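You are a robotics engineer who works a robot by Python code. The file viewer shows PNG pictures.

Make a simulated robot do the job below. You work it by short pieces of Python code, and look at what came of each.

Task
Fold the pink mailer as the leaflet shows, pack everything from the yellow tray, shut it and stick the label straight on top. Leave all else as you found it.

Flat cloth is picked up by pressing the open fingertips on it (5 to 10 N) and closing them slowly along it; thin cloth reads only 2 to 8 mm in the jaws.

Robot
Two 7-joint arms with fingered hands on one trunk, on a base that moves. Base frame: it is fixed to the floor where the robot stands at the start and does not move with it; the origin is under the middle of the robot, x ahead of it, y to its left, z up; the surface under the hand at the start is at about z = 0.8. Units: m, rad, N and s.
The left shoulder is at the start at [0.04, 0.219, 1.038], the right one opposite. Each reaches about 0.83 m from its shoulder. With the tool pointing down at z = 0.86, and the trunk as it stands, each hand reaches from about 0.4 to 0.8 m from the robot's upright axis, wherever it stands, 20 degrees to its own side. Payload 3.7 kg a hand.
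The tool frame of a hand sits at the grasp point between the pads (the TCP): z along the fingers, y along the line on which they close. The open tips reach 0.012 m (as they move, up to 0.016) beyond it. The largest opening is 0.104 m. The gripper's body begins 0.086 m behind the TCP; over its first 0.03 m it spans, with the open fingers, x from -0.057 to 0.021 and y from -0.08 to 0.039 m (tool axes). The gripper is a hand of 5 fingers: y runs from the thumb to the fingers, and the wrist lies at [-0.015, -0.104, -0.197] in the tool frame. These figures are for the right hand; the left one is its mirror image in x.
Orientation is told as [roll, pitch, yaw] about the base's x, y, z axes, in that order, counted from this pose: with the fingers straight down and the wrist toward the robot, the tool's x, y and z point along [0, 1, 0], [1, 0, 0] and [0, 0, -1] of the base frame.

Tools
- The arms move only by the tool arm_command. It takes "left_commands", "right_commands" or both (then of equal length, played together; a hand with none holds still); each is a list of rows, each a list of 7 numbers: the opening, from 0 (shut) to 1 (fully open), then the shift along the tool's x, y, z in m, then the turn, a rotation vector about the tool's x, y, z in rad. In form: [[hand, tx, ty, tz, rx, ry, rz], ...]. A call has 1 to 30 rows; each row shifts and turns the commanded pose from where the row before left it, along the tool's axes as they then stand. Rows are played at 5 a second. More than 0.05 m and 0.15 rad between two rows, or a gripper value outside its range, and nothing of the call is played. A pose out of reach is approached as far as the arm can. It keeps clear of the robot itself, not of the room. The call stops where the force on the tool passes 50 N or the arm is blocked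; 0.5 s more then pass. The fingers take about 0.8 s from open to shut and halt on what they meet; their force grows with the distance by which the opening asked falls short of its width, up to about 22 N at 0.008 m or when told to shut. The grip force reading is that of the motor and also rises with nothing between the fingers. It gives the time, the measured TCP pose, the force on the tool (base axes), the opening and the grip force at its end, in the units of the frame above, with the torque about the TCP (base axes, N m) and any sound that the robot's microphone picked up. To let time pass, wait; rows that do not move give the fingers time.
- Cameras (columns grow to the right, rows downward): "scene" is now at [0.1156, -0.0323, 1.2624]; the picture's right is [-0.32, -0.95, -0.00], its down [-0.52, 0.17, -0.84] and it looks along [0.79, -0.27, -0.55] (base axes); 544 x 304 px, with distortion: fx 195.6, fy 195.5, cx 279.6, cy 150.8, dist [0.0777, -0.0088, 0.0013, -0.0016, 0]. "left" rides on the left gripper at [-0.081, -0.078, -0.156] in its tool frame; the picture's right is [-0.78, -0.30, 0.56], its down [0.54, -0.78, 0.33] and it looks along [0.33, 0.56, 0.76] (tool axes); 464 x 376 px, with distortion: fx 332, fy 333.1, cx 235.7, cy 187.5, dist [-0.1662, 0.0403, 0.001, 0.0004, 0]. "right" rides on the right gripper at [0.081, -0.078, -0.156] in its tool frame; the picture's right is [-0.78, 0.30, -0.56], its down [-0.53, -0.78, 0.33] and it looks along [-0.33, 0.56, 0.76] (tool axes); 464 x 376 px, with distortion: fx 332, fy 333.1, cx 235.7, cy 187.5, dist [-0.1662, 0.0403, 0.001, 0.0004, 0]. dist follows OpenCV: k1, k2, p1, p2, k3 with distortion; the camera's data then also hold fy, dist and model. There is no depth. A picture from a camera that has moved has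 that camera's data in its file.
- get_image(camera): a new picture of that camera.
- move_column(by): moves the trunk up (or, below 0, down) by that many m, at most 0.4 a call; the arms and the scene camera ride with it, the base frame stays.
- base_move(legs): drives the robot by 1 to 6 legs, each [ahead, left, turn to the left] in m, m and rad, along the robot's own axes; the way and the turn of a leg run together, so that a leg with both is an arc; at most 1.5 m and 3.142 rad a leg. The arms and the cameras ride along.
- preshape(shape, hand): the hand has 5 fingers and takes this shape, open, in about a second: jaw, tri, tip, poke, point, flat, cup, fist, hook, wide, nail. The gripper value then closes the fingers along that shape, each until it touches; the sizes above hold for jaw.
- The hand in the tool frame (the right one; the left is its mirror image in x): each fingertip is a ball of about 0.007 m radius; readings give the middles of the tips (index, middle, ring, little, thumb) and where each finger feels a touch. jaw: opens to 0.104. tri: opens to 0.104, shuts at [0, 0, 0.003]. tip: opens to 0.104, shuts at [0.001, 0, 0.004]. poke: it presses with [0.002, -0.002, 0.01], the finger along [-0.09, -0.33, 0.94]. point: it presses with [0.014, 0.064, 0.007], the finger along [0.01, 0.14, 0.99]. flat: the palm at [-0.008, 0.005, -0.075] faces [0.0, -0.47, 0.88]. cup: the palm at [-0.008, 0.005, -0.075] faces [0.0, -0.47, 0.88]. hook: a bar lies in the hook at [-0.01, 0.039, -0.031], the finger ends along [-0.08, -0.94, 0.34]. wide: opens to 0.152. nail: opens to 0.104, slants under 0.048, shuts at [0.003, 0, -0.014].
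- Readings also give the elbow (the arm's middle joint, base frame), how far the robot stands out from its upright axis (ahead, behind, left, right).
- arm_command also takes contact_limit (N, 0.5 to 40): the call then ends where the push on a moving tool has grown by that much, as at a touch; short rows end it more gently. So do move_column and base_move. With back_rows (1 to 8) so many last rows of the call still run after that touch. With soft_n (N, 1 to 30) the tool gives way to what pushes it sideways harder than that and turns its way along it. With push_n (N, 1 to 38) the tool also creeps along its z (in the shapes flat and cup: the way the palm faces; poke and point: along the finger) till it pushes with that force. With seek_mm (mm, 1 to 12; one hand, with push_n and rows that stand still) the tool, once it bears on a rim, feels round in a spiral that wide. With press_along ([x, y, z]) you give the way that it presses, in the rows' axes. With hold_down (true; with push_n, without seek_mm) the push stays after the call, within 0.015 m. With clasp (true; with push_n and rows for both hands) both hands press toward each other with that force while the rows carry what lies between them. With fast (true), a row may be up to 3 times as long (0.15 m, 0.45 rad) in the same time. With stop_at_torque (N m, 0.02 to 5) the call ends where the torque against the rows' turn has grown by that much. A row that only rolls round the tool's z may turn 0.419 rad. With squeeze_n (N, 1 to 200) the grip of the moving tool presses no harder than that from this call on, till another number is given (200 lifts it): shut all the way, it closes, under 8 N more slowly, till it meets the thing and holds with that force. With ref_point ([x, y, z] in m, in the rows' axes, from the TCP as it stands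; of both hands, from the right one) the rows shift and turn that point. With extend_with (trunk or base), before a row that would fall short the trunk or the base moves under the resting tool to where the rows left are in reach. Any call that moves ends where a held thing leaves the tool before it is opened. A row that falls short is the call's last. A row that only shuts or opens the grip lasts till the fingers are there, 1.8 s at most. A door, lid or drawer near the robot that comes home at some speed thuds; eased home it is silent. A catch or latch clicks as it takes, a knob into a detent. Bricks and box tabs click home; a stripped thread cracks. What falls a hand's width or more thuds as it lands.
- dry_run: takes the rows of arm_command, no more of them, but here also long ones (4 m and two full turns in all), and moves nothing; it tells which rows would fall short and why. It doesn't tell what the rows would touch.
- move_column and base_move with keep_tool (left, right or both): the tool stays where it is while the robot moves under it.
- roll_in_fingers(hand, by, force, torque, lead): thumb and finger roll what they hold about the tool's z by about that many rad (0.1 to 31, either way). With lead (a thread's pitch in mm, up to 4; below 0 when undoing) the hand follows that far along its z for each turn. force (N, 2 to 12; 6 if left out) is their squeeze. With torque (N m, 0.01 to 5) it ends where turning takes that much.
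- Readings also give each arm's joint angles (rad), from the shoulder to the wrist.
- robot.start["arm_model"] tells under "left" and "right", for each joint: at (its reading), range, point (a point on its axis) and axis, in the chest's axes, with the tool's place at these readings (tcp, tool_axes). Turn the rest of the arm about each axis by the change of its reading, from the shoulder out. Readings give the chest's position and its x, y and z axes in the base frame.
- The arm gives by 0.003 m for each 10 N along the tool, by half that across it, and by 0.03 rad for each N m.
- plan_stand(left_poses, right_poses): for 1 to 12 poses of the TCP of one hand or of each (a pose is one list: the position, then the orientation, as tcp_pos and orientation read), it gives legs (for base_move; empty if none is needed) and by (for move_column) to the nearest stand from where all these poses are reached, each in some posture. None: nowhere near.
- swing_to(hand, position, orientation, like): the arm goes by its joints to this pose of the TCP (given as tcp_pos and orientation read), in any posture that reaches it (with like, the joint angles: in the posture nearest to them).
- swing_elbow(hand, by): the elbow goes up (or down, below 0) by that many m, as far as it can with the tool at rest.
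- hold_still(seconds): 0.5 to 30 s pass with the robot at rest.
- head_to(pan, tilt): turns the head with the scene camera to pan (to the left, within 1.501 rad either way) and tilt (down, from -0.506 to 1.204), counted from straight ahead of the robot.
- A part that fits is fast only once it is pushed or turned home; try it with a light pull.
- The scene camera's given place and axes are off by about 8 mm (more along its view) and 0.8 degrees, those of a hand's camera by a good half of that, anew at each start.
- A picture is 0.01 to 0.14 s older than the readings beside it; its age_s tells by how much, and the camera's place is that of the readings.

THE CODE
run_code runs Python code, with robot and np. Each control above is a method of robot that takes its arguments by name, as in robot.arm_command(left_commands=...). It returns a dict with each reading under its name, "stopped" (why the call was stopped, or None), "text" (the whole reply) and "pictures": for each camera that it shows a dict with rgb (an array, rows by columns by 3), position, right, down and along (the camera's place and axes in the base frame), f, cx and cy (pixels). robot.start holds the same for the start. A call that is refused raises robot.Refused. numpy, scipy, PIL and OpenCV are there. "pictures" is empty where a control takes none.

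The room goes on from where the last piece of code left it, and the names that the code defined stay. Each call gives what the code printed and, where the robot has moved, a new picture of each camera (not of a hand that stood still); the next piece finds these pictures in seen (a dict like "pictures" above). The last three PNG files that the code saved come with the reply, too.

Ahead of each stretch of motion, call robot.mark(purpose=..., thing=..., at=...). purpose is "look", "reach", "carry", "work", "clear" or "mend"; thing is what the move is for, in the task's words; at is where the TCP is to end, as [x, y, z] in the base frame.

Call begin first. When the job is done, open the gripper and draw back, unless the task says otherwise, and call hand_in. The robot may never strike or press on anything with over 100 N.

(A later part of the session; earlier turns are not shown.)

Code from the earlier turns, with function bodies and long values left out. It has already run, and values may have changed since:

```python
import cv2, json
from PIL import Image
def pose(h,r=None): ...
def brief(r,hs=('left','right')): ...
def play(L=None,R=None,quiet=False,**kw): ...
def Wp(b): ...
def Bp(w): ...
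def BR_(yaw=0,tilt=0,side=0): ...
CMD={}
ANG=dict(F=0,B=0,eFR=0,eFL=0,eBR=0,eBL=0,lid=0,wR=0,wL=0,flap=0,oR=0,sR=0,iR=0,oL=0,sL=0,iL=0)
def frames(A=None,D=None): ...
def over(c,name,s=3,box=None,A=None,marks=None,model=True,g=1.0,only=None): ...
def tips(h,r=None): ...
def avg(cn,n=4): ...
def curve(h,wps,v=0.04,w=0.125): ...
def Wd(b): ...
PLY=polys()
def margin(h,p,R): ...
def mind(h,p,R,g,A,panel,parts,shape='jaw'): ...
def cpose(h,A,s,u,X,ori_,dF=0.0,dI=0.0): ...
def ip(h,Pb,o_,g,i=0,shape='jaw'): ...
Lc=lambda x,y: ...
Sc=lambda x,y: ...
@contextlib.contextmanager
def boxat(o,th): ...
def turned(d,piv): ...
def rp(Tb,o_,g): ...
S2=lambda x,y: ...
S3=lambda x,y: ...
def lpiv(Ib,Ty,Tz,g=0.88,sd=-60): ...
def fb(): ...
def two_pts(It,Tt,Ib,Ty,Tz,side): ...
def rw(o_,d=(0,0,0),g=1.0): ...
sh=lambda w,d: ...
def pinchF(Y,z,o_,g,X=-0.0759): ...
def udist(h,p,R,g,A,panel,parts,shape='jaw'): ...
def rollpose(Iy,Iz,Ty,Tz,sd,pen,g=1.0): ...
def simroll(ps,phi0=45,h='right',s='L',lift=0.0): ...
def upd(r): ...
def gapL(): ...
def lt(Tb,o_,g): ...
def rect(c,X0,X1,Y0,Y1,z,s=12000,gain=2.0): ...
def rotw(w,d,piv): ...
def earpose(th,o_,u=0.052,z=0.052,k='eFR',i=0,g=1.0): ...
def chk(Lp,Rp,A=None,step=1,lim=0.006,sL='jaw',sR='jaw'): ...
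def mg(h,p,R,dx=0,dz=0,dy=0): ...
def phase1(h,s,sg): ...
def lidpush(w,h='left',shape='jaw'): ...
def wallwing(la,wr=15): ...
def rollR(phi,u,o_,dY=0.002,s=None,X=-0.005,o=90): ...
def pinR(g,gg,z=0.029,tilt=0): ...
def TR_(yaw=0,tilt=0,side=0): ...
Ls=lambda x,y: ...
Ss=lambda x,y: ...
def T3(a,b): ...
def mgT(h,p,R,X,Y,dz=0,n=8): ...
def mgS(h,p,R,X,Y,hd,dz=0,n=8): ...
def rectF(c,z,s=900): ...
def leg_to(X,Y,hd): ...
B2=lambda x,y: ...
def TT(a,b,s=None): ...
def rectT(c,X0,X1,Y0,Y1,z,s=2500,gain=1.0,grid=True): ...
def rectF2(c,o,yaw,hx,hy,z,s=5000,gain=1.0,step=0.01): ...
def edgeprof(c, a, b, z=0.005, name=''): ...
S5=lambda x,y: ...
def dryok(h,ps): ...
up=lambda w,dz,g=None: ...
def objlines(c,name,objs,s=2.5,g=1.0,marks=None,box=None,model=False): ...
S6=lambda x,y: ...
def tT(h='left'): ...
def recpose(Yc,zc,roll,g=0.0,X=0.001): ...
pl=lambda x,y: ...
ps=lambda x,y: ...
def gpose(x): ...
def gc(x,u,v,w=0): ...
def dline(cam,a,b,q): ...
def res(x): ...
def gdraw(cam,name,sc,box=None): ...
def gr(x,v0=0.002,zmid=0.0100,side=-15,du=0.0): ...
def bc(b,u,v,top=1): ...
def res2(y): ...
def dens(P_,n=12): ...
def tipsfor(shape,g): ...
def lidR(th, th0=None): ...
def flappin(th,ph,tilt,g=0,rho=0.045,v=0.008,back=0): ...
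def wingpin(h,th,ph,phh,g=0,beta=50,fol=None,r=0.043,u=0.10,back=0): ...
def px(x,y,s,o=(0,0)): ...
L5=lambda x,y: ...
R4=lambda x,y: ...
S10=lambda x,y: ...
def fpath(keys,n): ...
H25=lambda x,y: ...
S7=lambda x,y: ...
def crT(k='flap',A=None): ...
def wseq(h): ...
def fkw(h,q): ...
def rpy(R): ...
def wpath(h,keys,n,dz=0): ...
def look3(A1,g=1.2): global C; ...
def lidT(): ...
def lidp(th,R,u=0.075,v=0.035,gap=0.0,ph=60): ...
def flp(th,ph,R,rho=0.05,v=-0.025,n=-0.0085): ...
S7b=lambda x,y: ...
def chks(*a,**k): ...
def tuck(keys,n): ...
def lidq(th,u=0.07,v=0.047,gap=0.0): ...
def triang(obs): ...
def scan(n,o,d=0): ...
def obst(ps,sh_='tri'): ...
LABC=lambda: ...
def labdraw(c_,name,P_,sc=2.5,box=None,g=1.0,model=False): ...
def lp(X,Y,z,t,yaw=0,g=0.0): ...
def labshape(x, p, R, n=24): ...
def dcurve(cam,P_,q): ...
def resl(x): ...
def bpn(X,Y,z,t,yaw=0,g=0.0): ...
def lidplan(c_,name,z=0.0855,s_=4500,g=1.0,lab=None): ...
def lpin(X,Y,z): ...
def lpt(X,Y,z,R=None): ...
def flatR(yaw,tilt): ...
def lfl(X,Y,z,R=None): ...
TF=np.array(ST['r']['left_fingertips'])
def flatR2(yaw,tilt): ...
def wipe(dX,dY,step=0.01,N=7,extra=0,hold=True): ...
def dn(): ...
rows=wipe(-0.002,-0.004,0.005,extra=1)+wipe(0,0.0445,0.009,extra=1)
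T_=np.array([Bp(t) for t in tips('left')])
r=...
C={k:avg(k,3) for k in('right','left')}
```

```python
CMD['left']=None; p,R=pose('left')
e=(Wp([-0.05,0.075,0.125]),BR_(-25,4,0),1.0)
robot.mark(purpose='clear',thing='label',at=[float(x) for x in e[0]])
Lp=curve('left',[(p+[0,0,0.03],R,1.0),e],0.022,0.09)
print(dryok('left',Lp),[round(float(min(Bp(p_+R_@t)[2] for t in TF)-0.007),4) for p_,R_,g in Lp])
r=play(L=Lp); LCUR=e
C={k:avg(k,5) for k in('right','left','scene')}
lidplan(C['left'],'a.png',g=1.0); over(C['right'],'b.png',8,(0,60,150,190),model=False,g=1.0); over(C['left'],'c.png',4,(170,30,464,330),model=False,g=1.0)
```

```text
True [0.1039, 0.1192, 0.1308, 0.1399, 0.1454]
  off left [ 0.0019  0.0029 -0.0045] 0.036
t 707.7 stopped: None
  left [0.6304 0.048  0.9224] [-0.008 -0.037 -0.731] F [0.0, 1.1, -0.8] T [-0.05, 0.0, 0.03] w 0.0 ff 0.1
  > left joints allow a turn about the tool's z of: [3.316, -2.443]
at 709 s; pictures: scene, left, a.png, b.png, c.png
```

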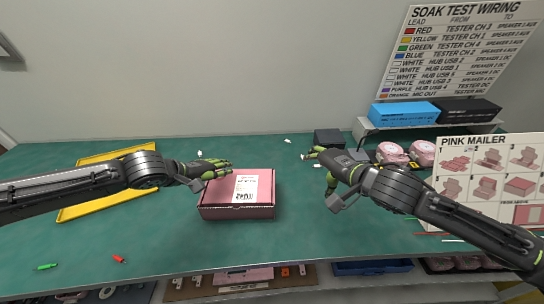

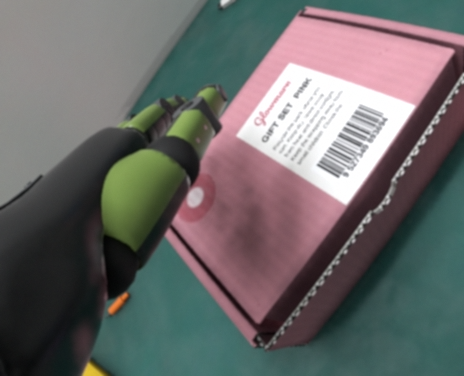

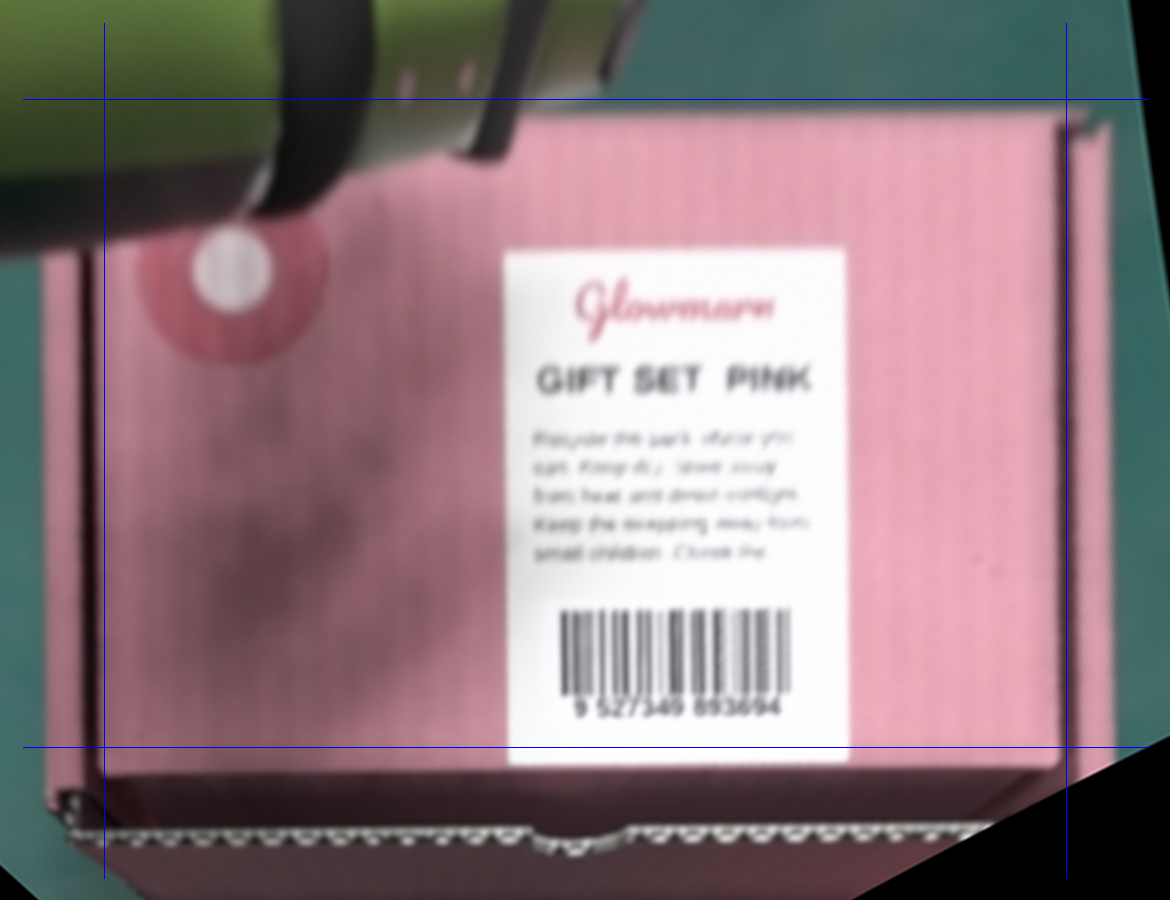

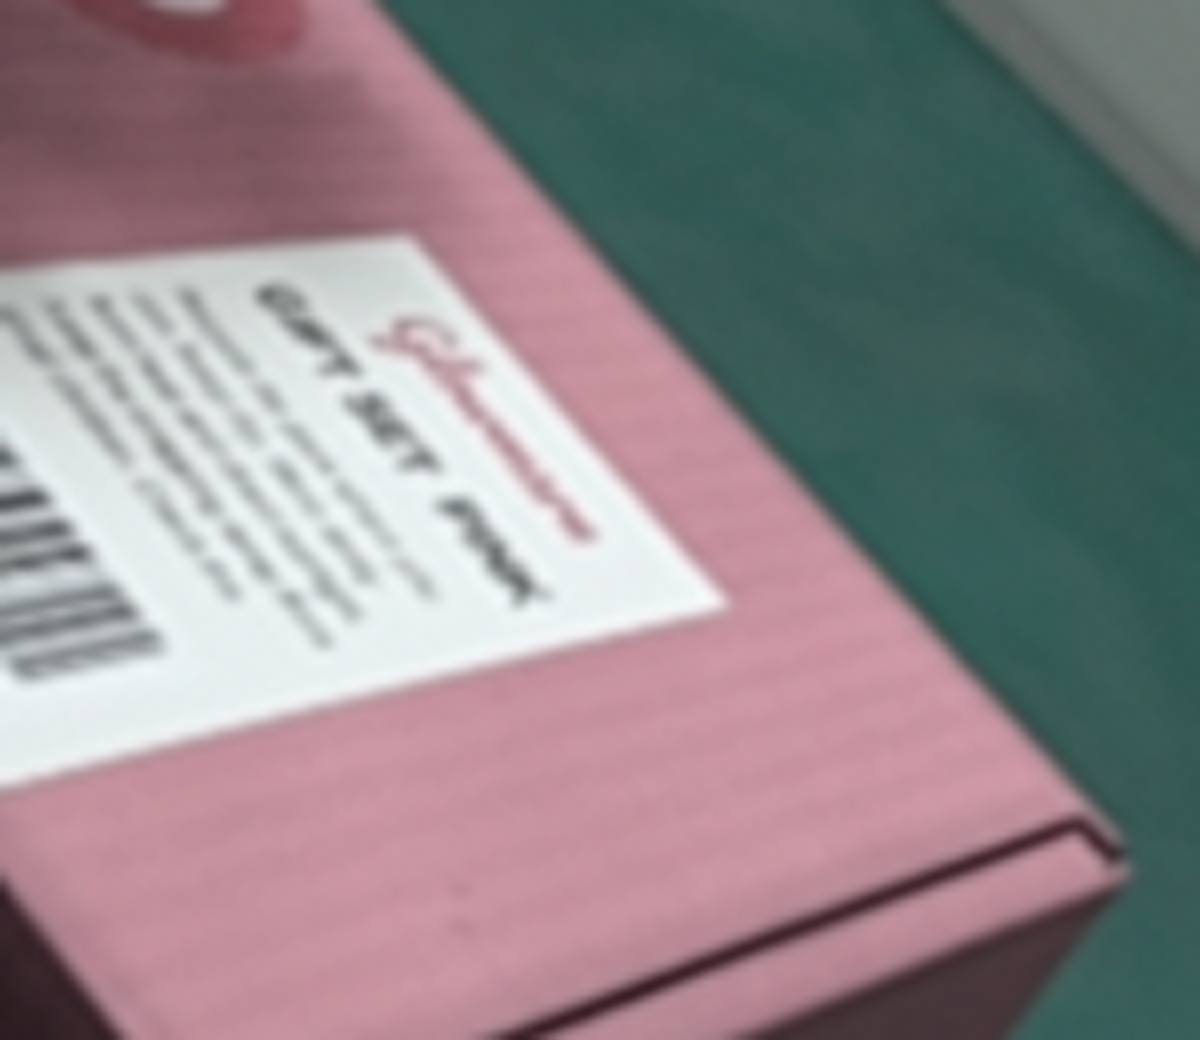

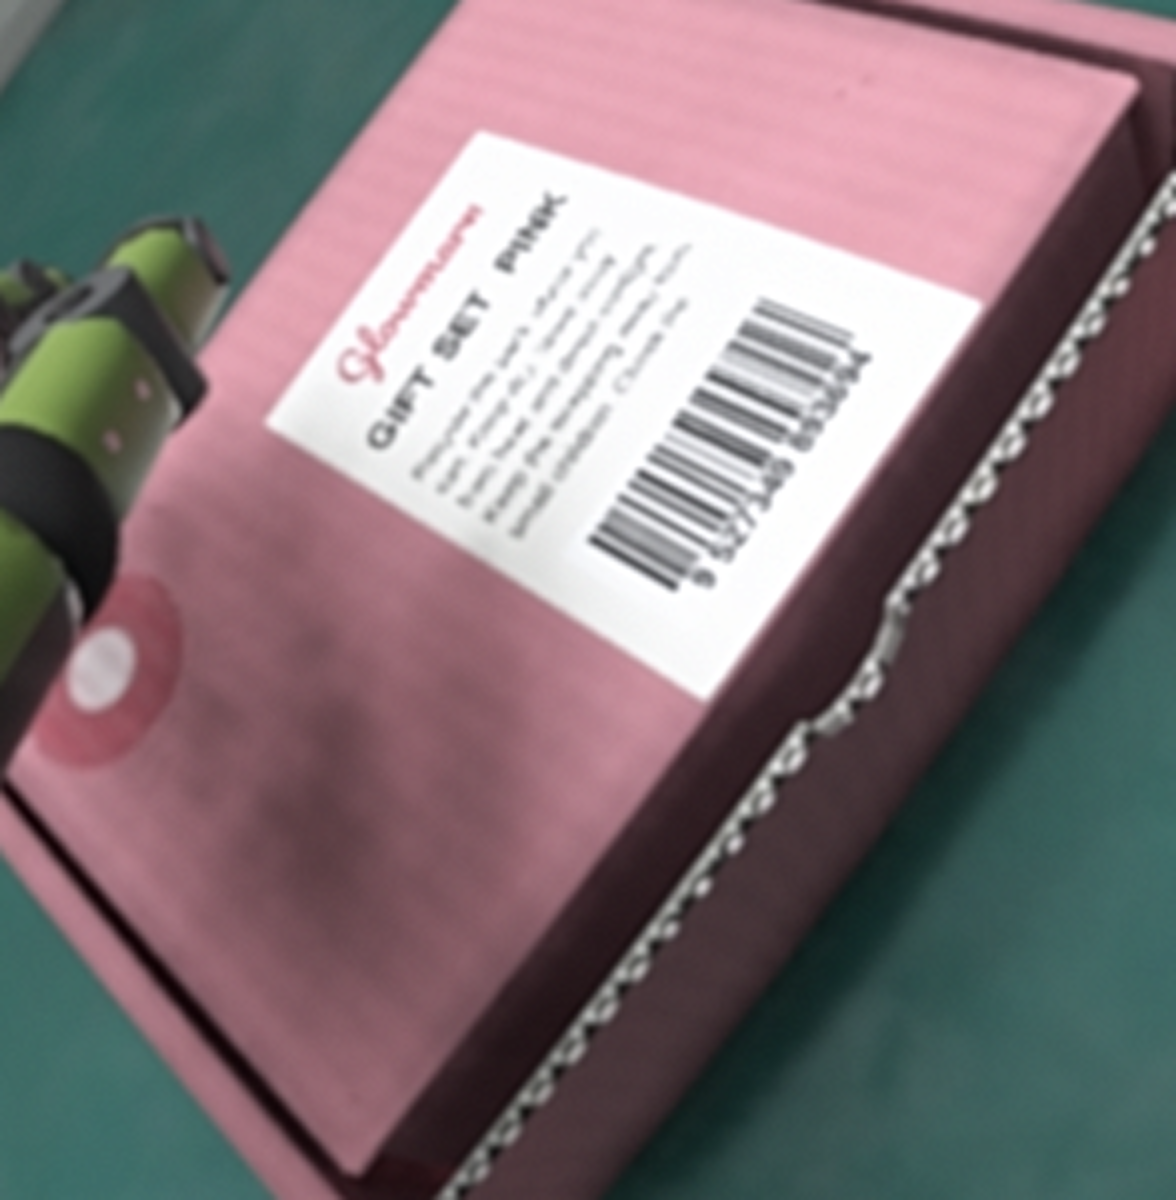

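```python
print({k:np.round(np.array(v),4).tolist() for k,v in PLY.items() if k in('F','lid','flap','B','base')}); print(list(PLY))
over(C['left'],'a.png',4,(170,0,464,376),A={},g=1.3)
over(C['right'],'b.png',7,(0,60,160,290),A={},g=1.6)
over(C['scene'],'c.png',12,(185,155,290,230),A={},g=1.1)
```

```text
{'base': [[-0.0759, -0.1164], [0.0759, -0.1164], [0.0759, 0.1164], [-0.0759, 0.1164]], 'B': [[0.0, -0.1145], [0.0813, -0.1145], [0.0813, 0.1145], [0.0, 0.1145]], 'F': [[0.0, -0.1145], [0.0813, -0.1145], [0.0813, -0.011], [0.0733, -0.008], [0.0703, 0.0], [0.0733, 0.008], [0.0813, 0.011], [0.0813, 0.1145], [0.0, 0.1145]], 'lid': [[0.0, -0.107], [0.142, -0.107], [0.142, 0.107], [0.0, 0.107]], 'flap': [[0.0, -0.103], [0.065, -0.103], [0.077, -0.091], [0.077, 0.091], [0.065, 0.103], [0.0, 0.103]]}
['base', 'B', 'F', 'eFR', 'eBL', 'eFL', 'eBR', 'wL', 'wR', 'lid', 'flap', 'oL', 'sL', 'iL', 'oR', 'sR', 'iR']
at 709 s; pictures: a.png, b.png, c.png
```

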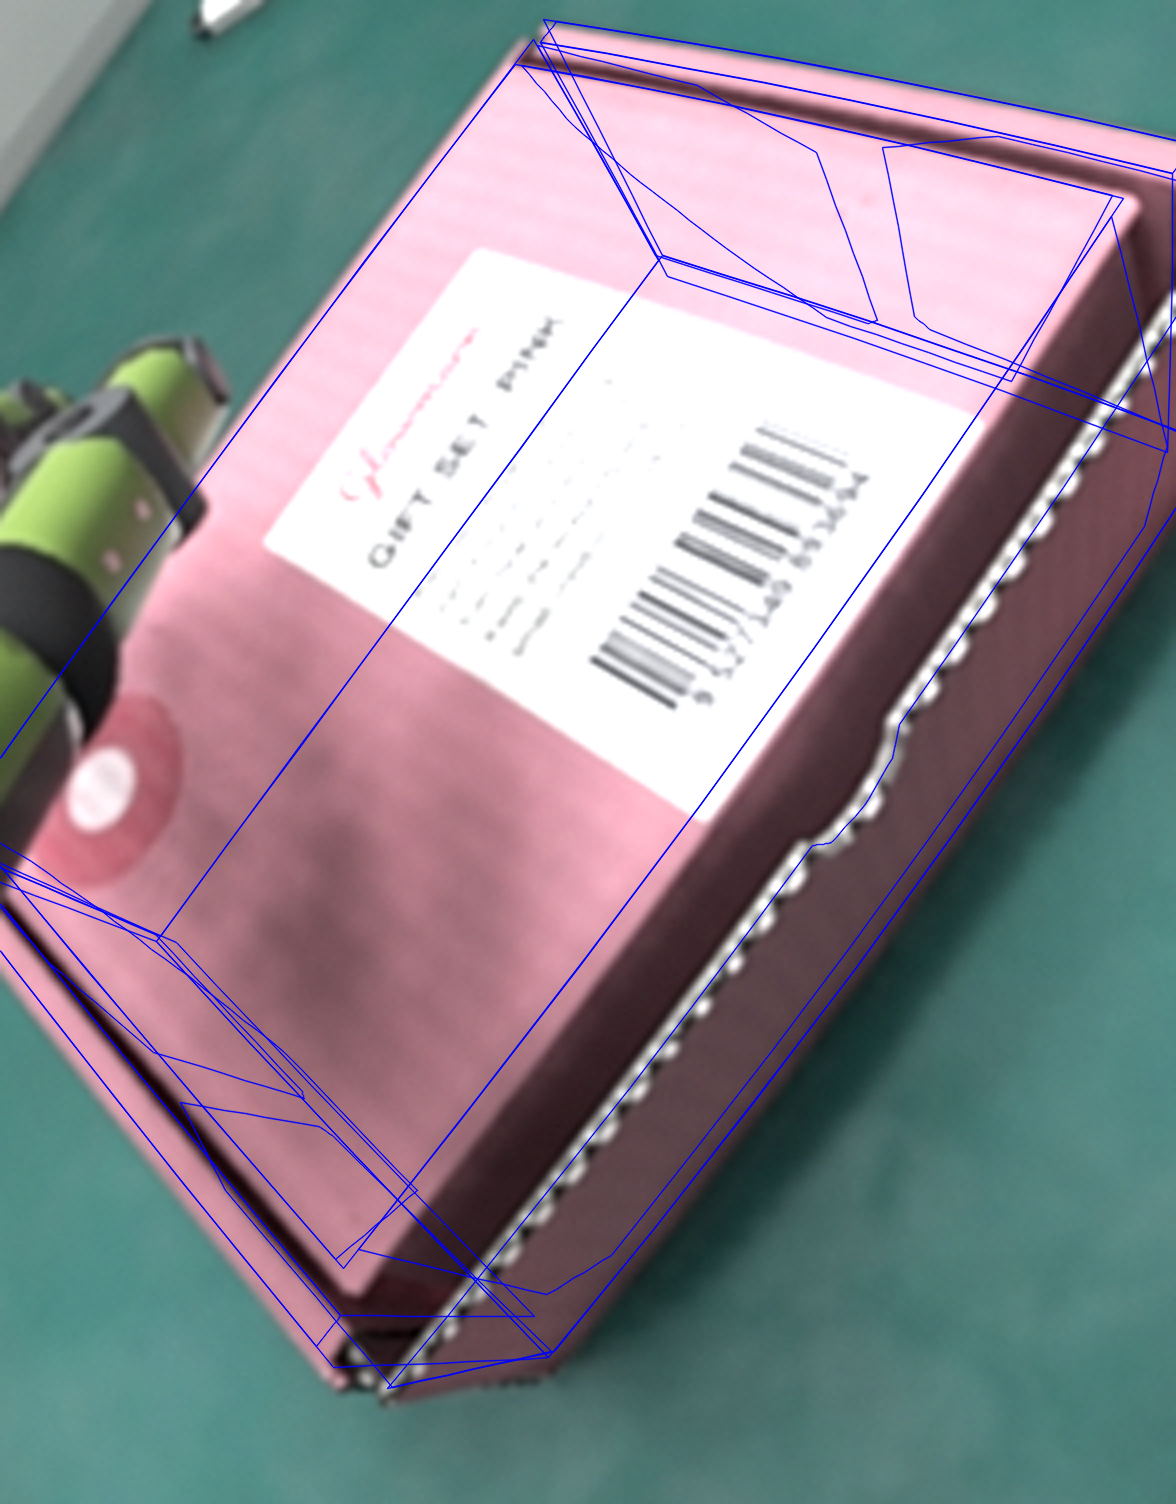

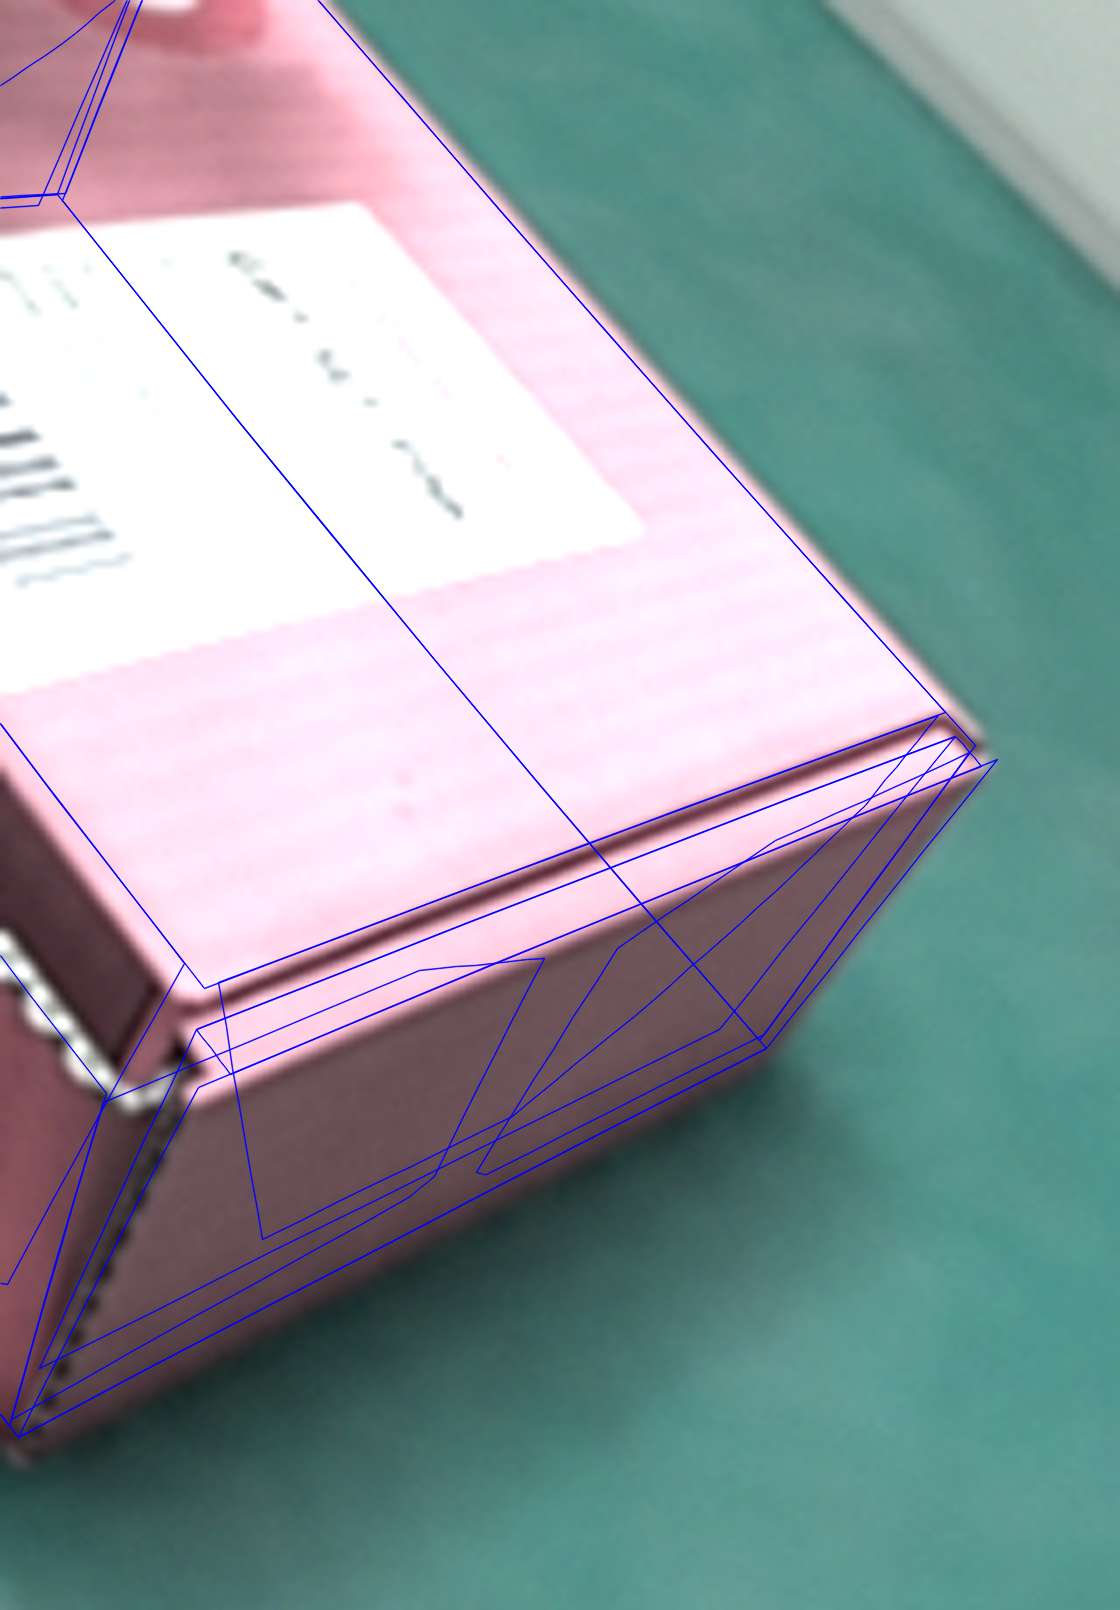

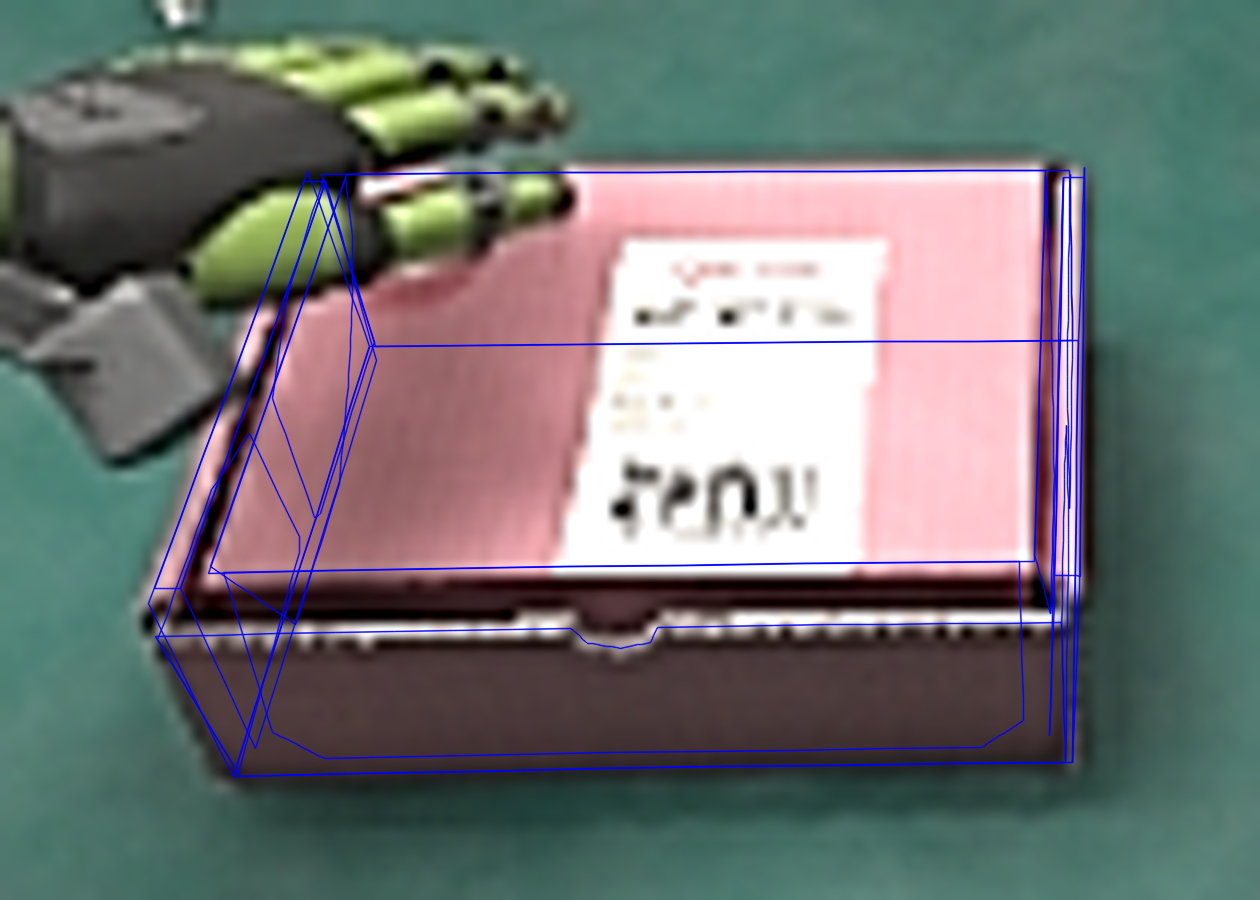

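```python
print(ANG)
F=frames({}); print('lid front z',(F['lid']@np.array([0.142,0,0,1]))[:3],'lid back',(F['lid']@np.array([0,0,0,1]))[:3],'F top',(F['F']@np.array([0.0813,0.05,0,1]))[:3])
for P_,Rr in (([-0.09,0.2,0.21],(-25,5,0)),([-0.07,0.22,0.2],(-20,10,0)),([-0.08,0.24,0.22],(-10,10,0))):
    print(P_,Rr,margin('left',Wp(P_),BR_(*Rr)))
```

```text
{'F': np.float64(84.24058093319462), 'B': np.float64(89.83599494667698), 'eFR': 90, 'eFL': 90, 'eBR': 90, 'eBL': 90, 'lid': 90.2, 'wR': 88, 'wL': 88, 'flap': 84, 'oR': np.float64(88.09609091276629), 'sR': 90, 'iR': 90, 'oL': np.float64(88.67415924582566), 'sL': 90, 'iL': 91.5}
lid front z [-0.0659  0.      0.0822] lid back [0.0761 0.     0.0823] F top [-0.0841 -0.05    0.0819]
[-0.09, 0.2, 0.21] (-25, 5, 0) 0.42
[-0.07, 0.22, 0.2] (-20, 10, 0) 0.45
[-0.08, 0.24, 0.22] (-10, 10, 0) 0.39
at 709 s; pictures: none, as the robot has not moved
```

```python
CMD['left']=None
e=(Wp([-0.07,0.22,0.22]),BR_(-20,10,0),1.0)
robot.mark(purpose='clear',thing='pink mailer',at=[float(x) for x in e[0]])
Lp=curve('left',[e],0.035,0.09)
if dryok('left',Lp):
    r=play(L=Lp); LCUR=e
    r=upd(robot.preshape(shape='jaw',hand='left')); brief(r)
C={k:avg(k,4) for k in('scene','left','right')}
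over(C['scene'],'a.png',3,model=False)
Image.fromarray(cv2.resize(robot.start['pictures']['scene']['rgb'],None,fx=3,fy=3,interpolation=cv2.INTER_CUBIC)).save('b.png')
lidplan(C['scene'],'c.png',g=0.9)
```

```text
t 711.8 stopped: None
  left [0.6536 0.1867 1.0232] [ 0.    -0.172 -0.657] F [-0.5, -0.5, -0.2] T [0.03, 0.01, 0.0] w 0.0 ff 0.1
  > left joints allow a turn about the tool's z of: [3.142, -2.618]
t 712.8 stopped: None
  left [0.6537 0.1865 1.0232] [ 0.    -0.172 -0.657] F [0.6, 0.1, 0.1] T [0.01, -0.03, -0.01] w 0.0976 ff 0.1
  right [ 0.5232 -0.2513  1.0021] [-0.001 -0.437  0.128] F [-0.5, 0.6, -0.5] T [-0.01, 0.0, 0.0] w 0.096 ff 0.0
at 714 s; pictures: scene, left, a.png, b.png, c.png
```

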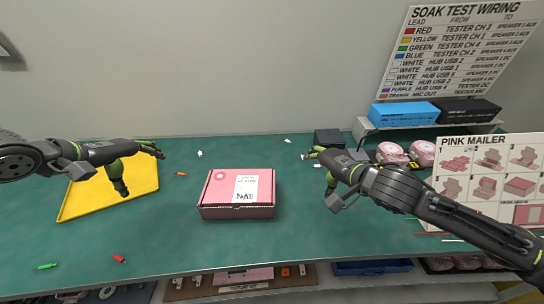

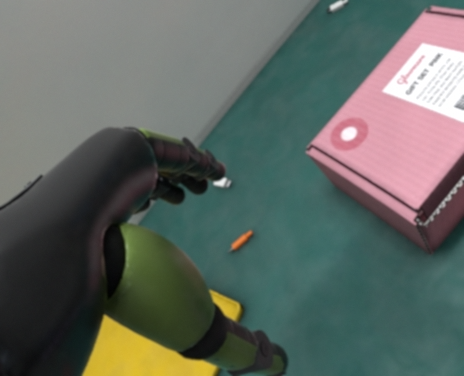

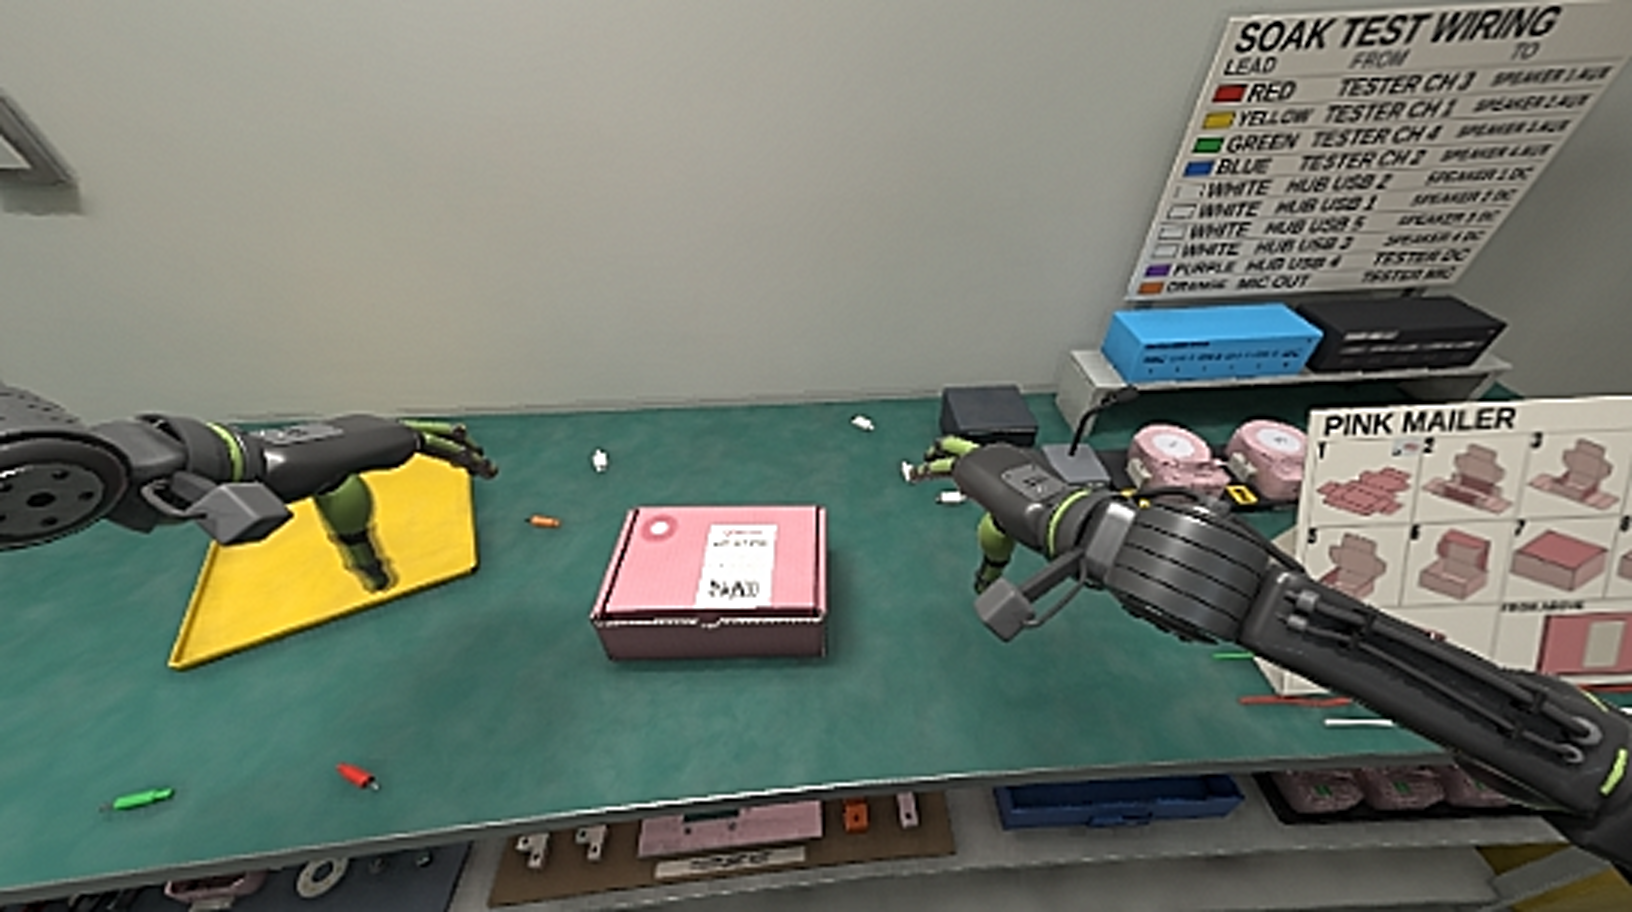

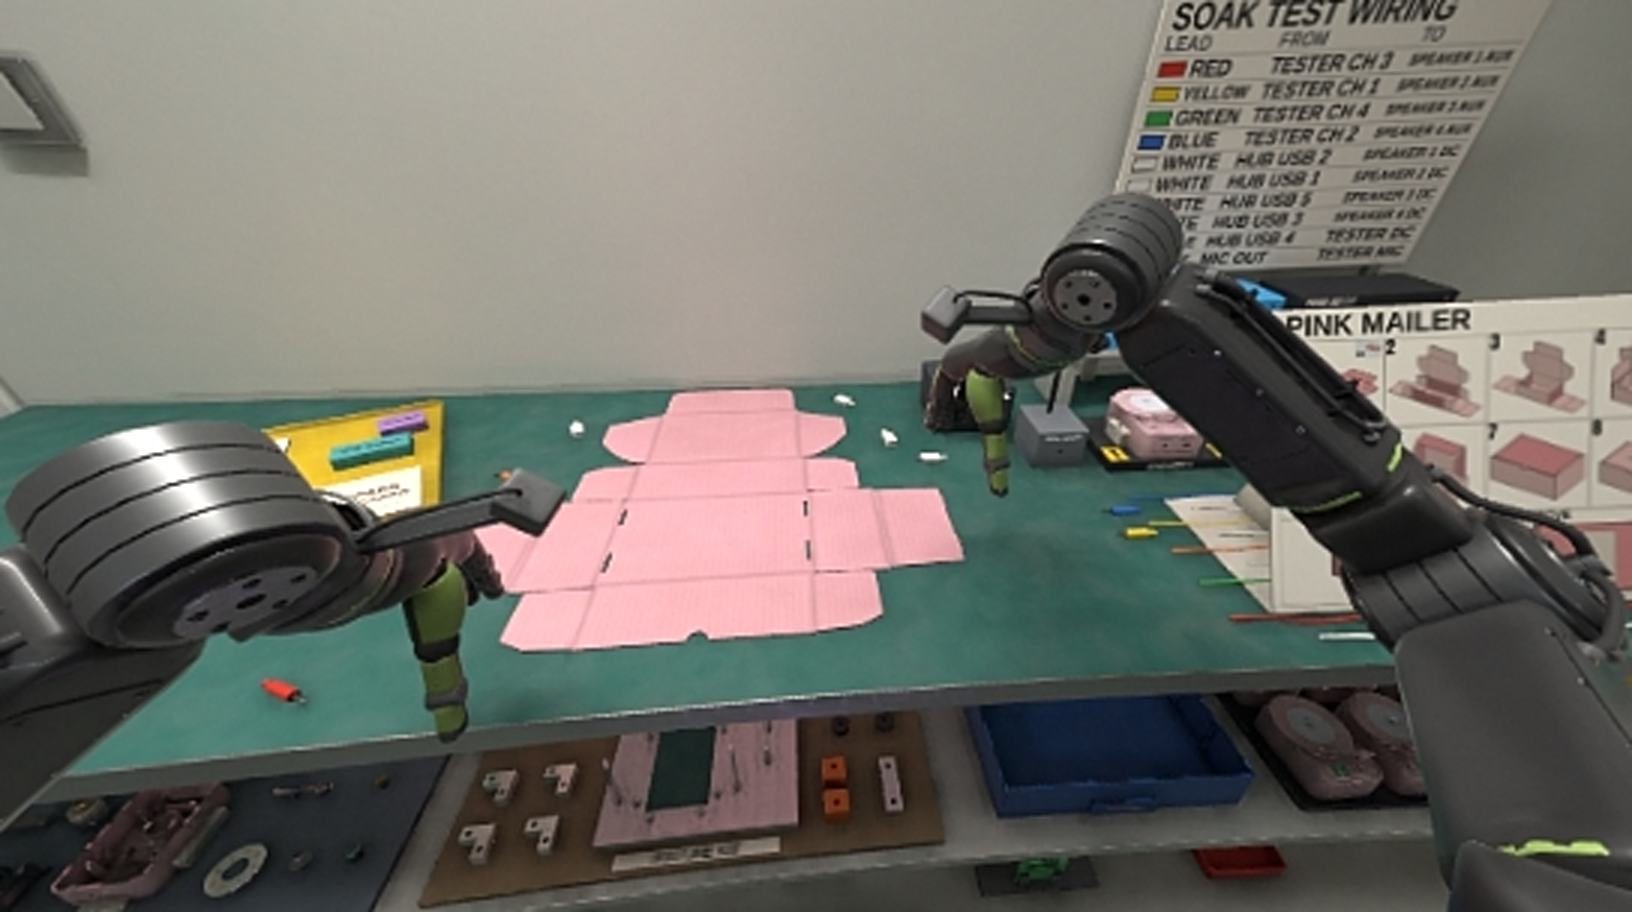

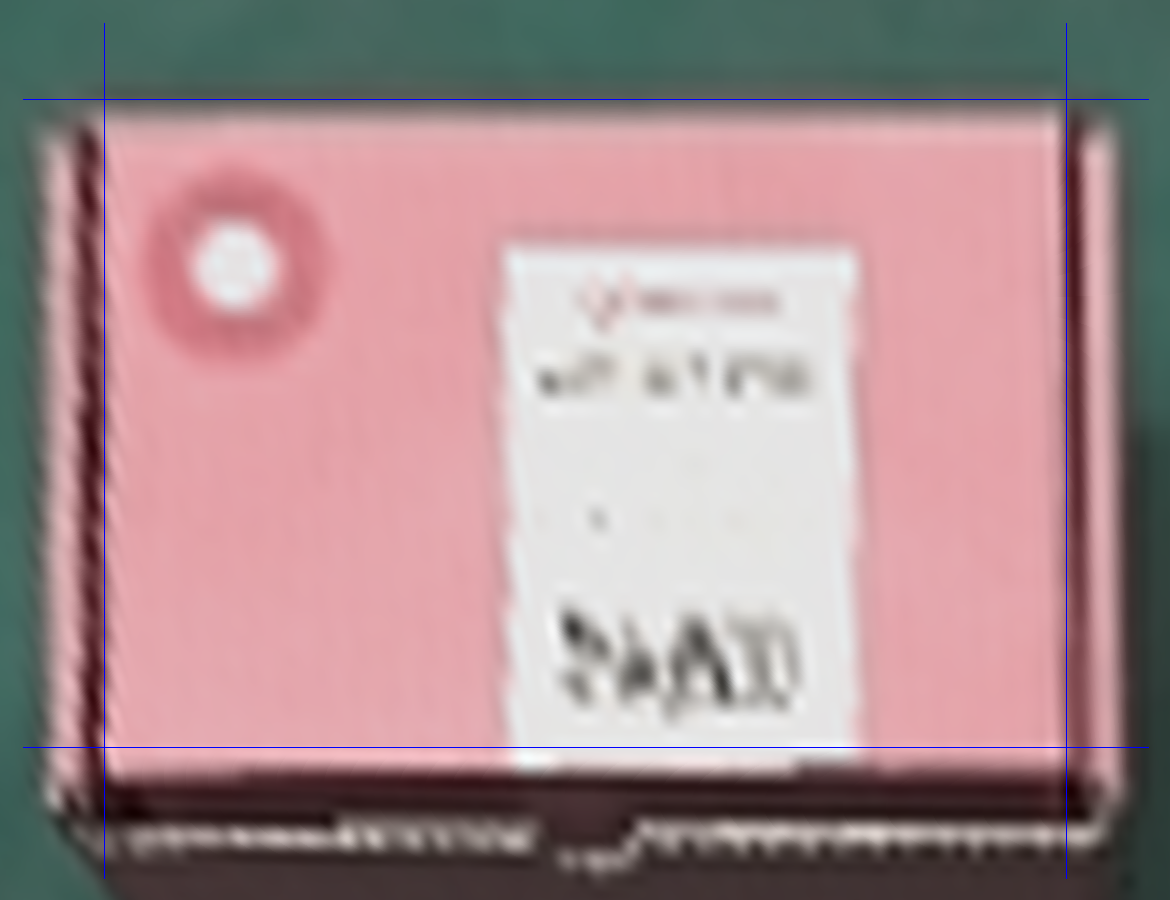

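Request:
hand_in()

```text
Handed in.
```

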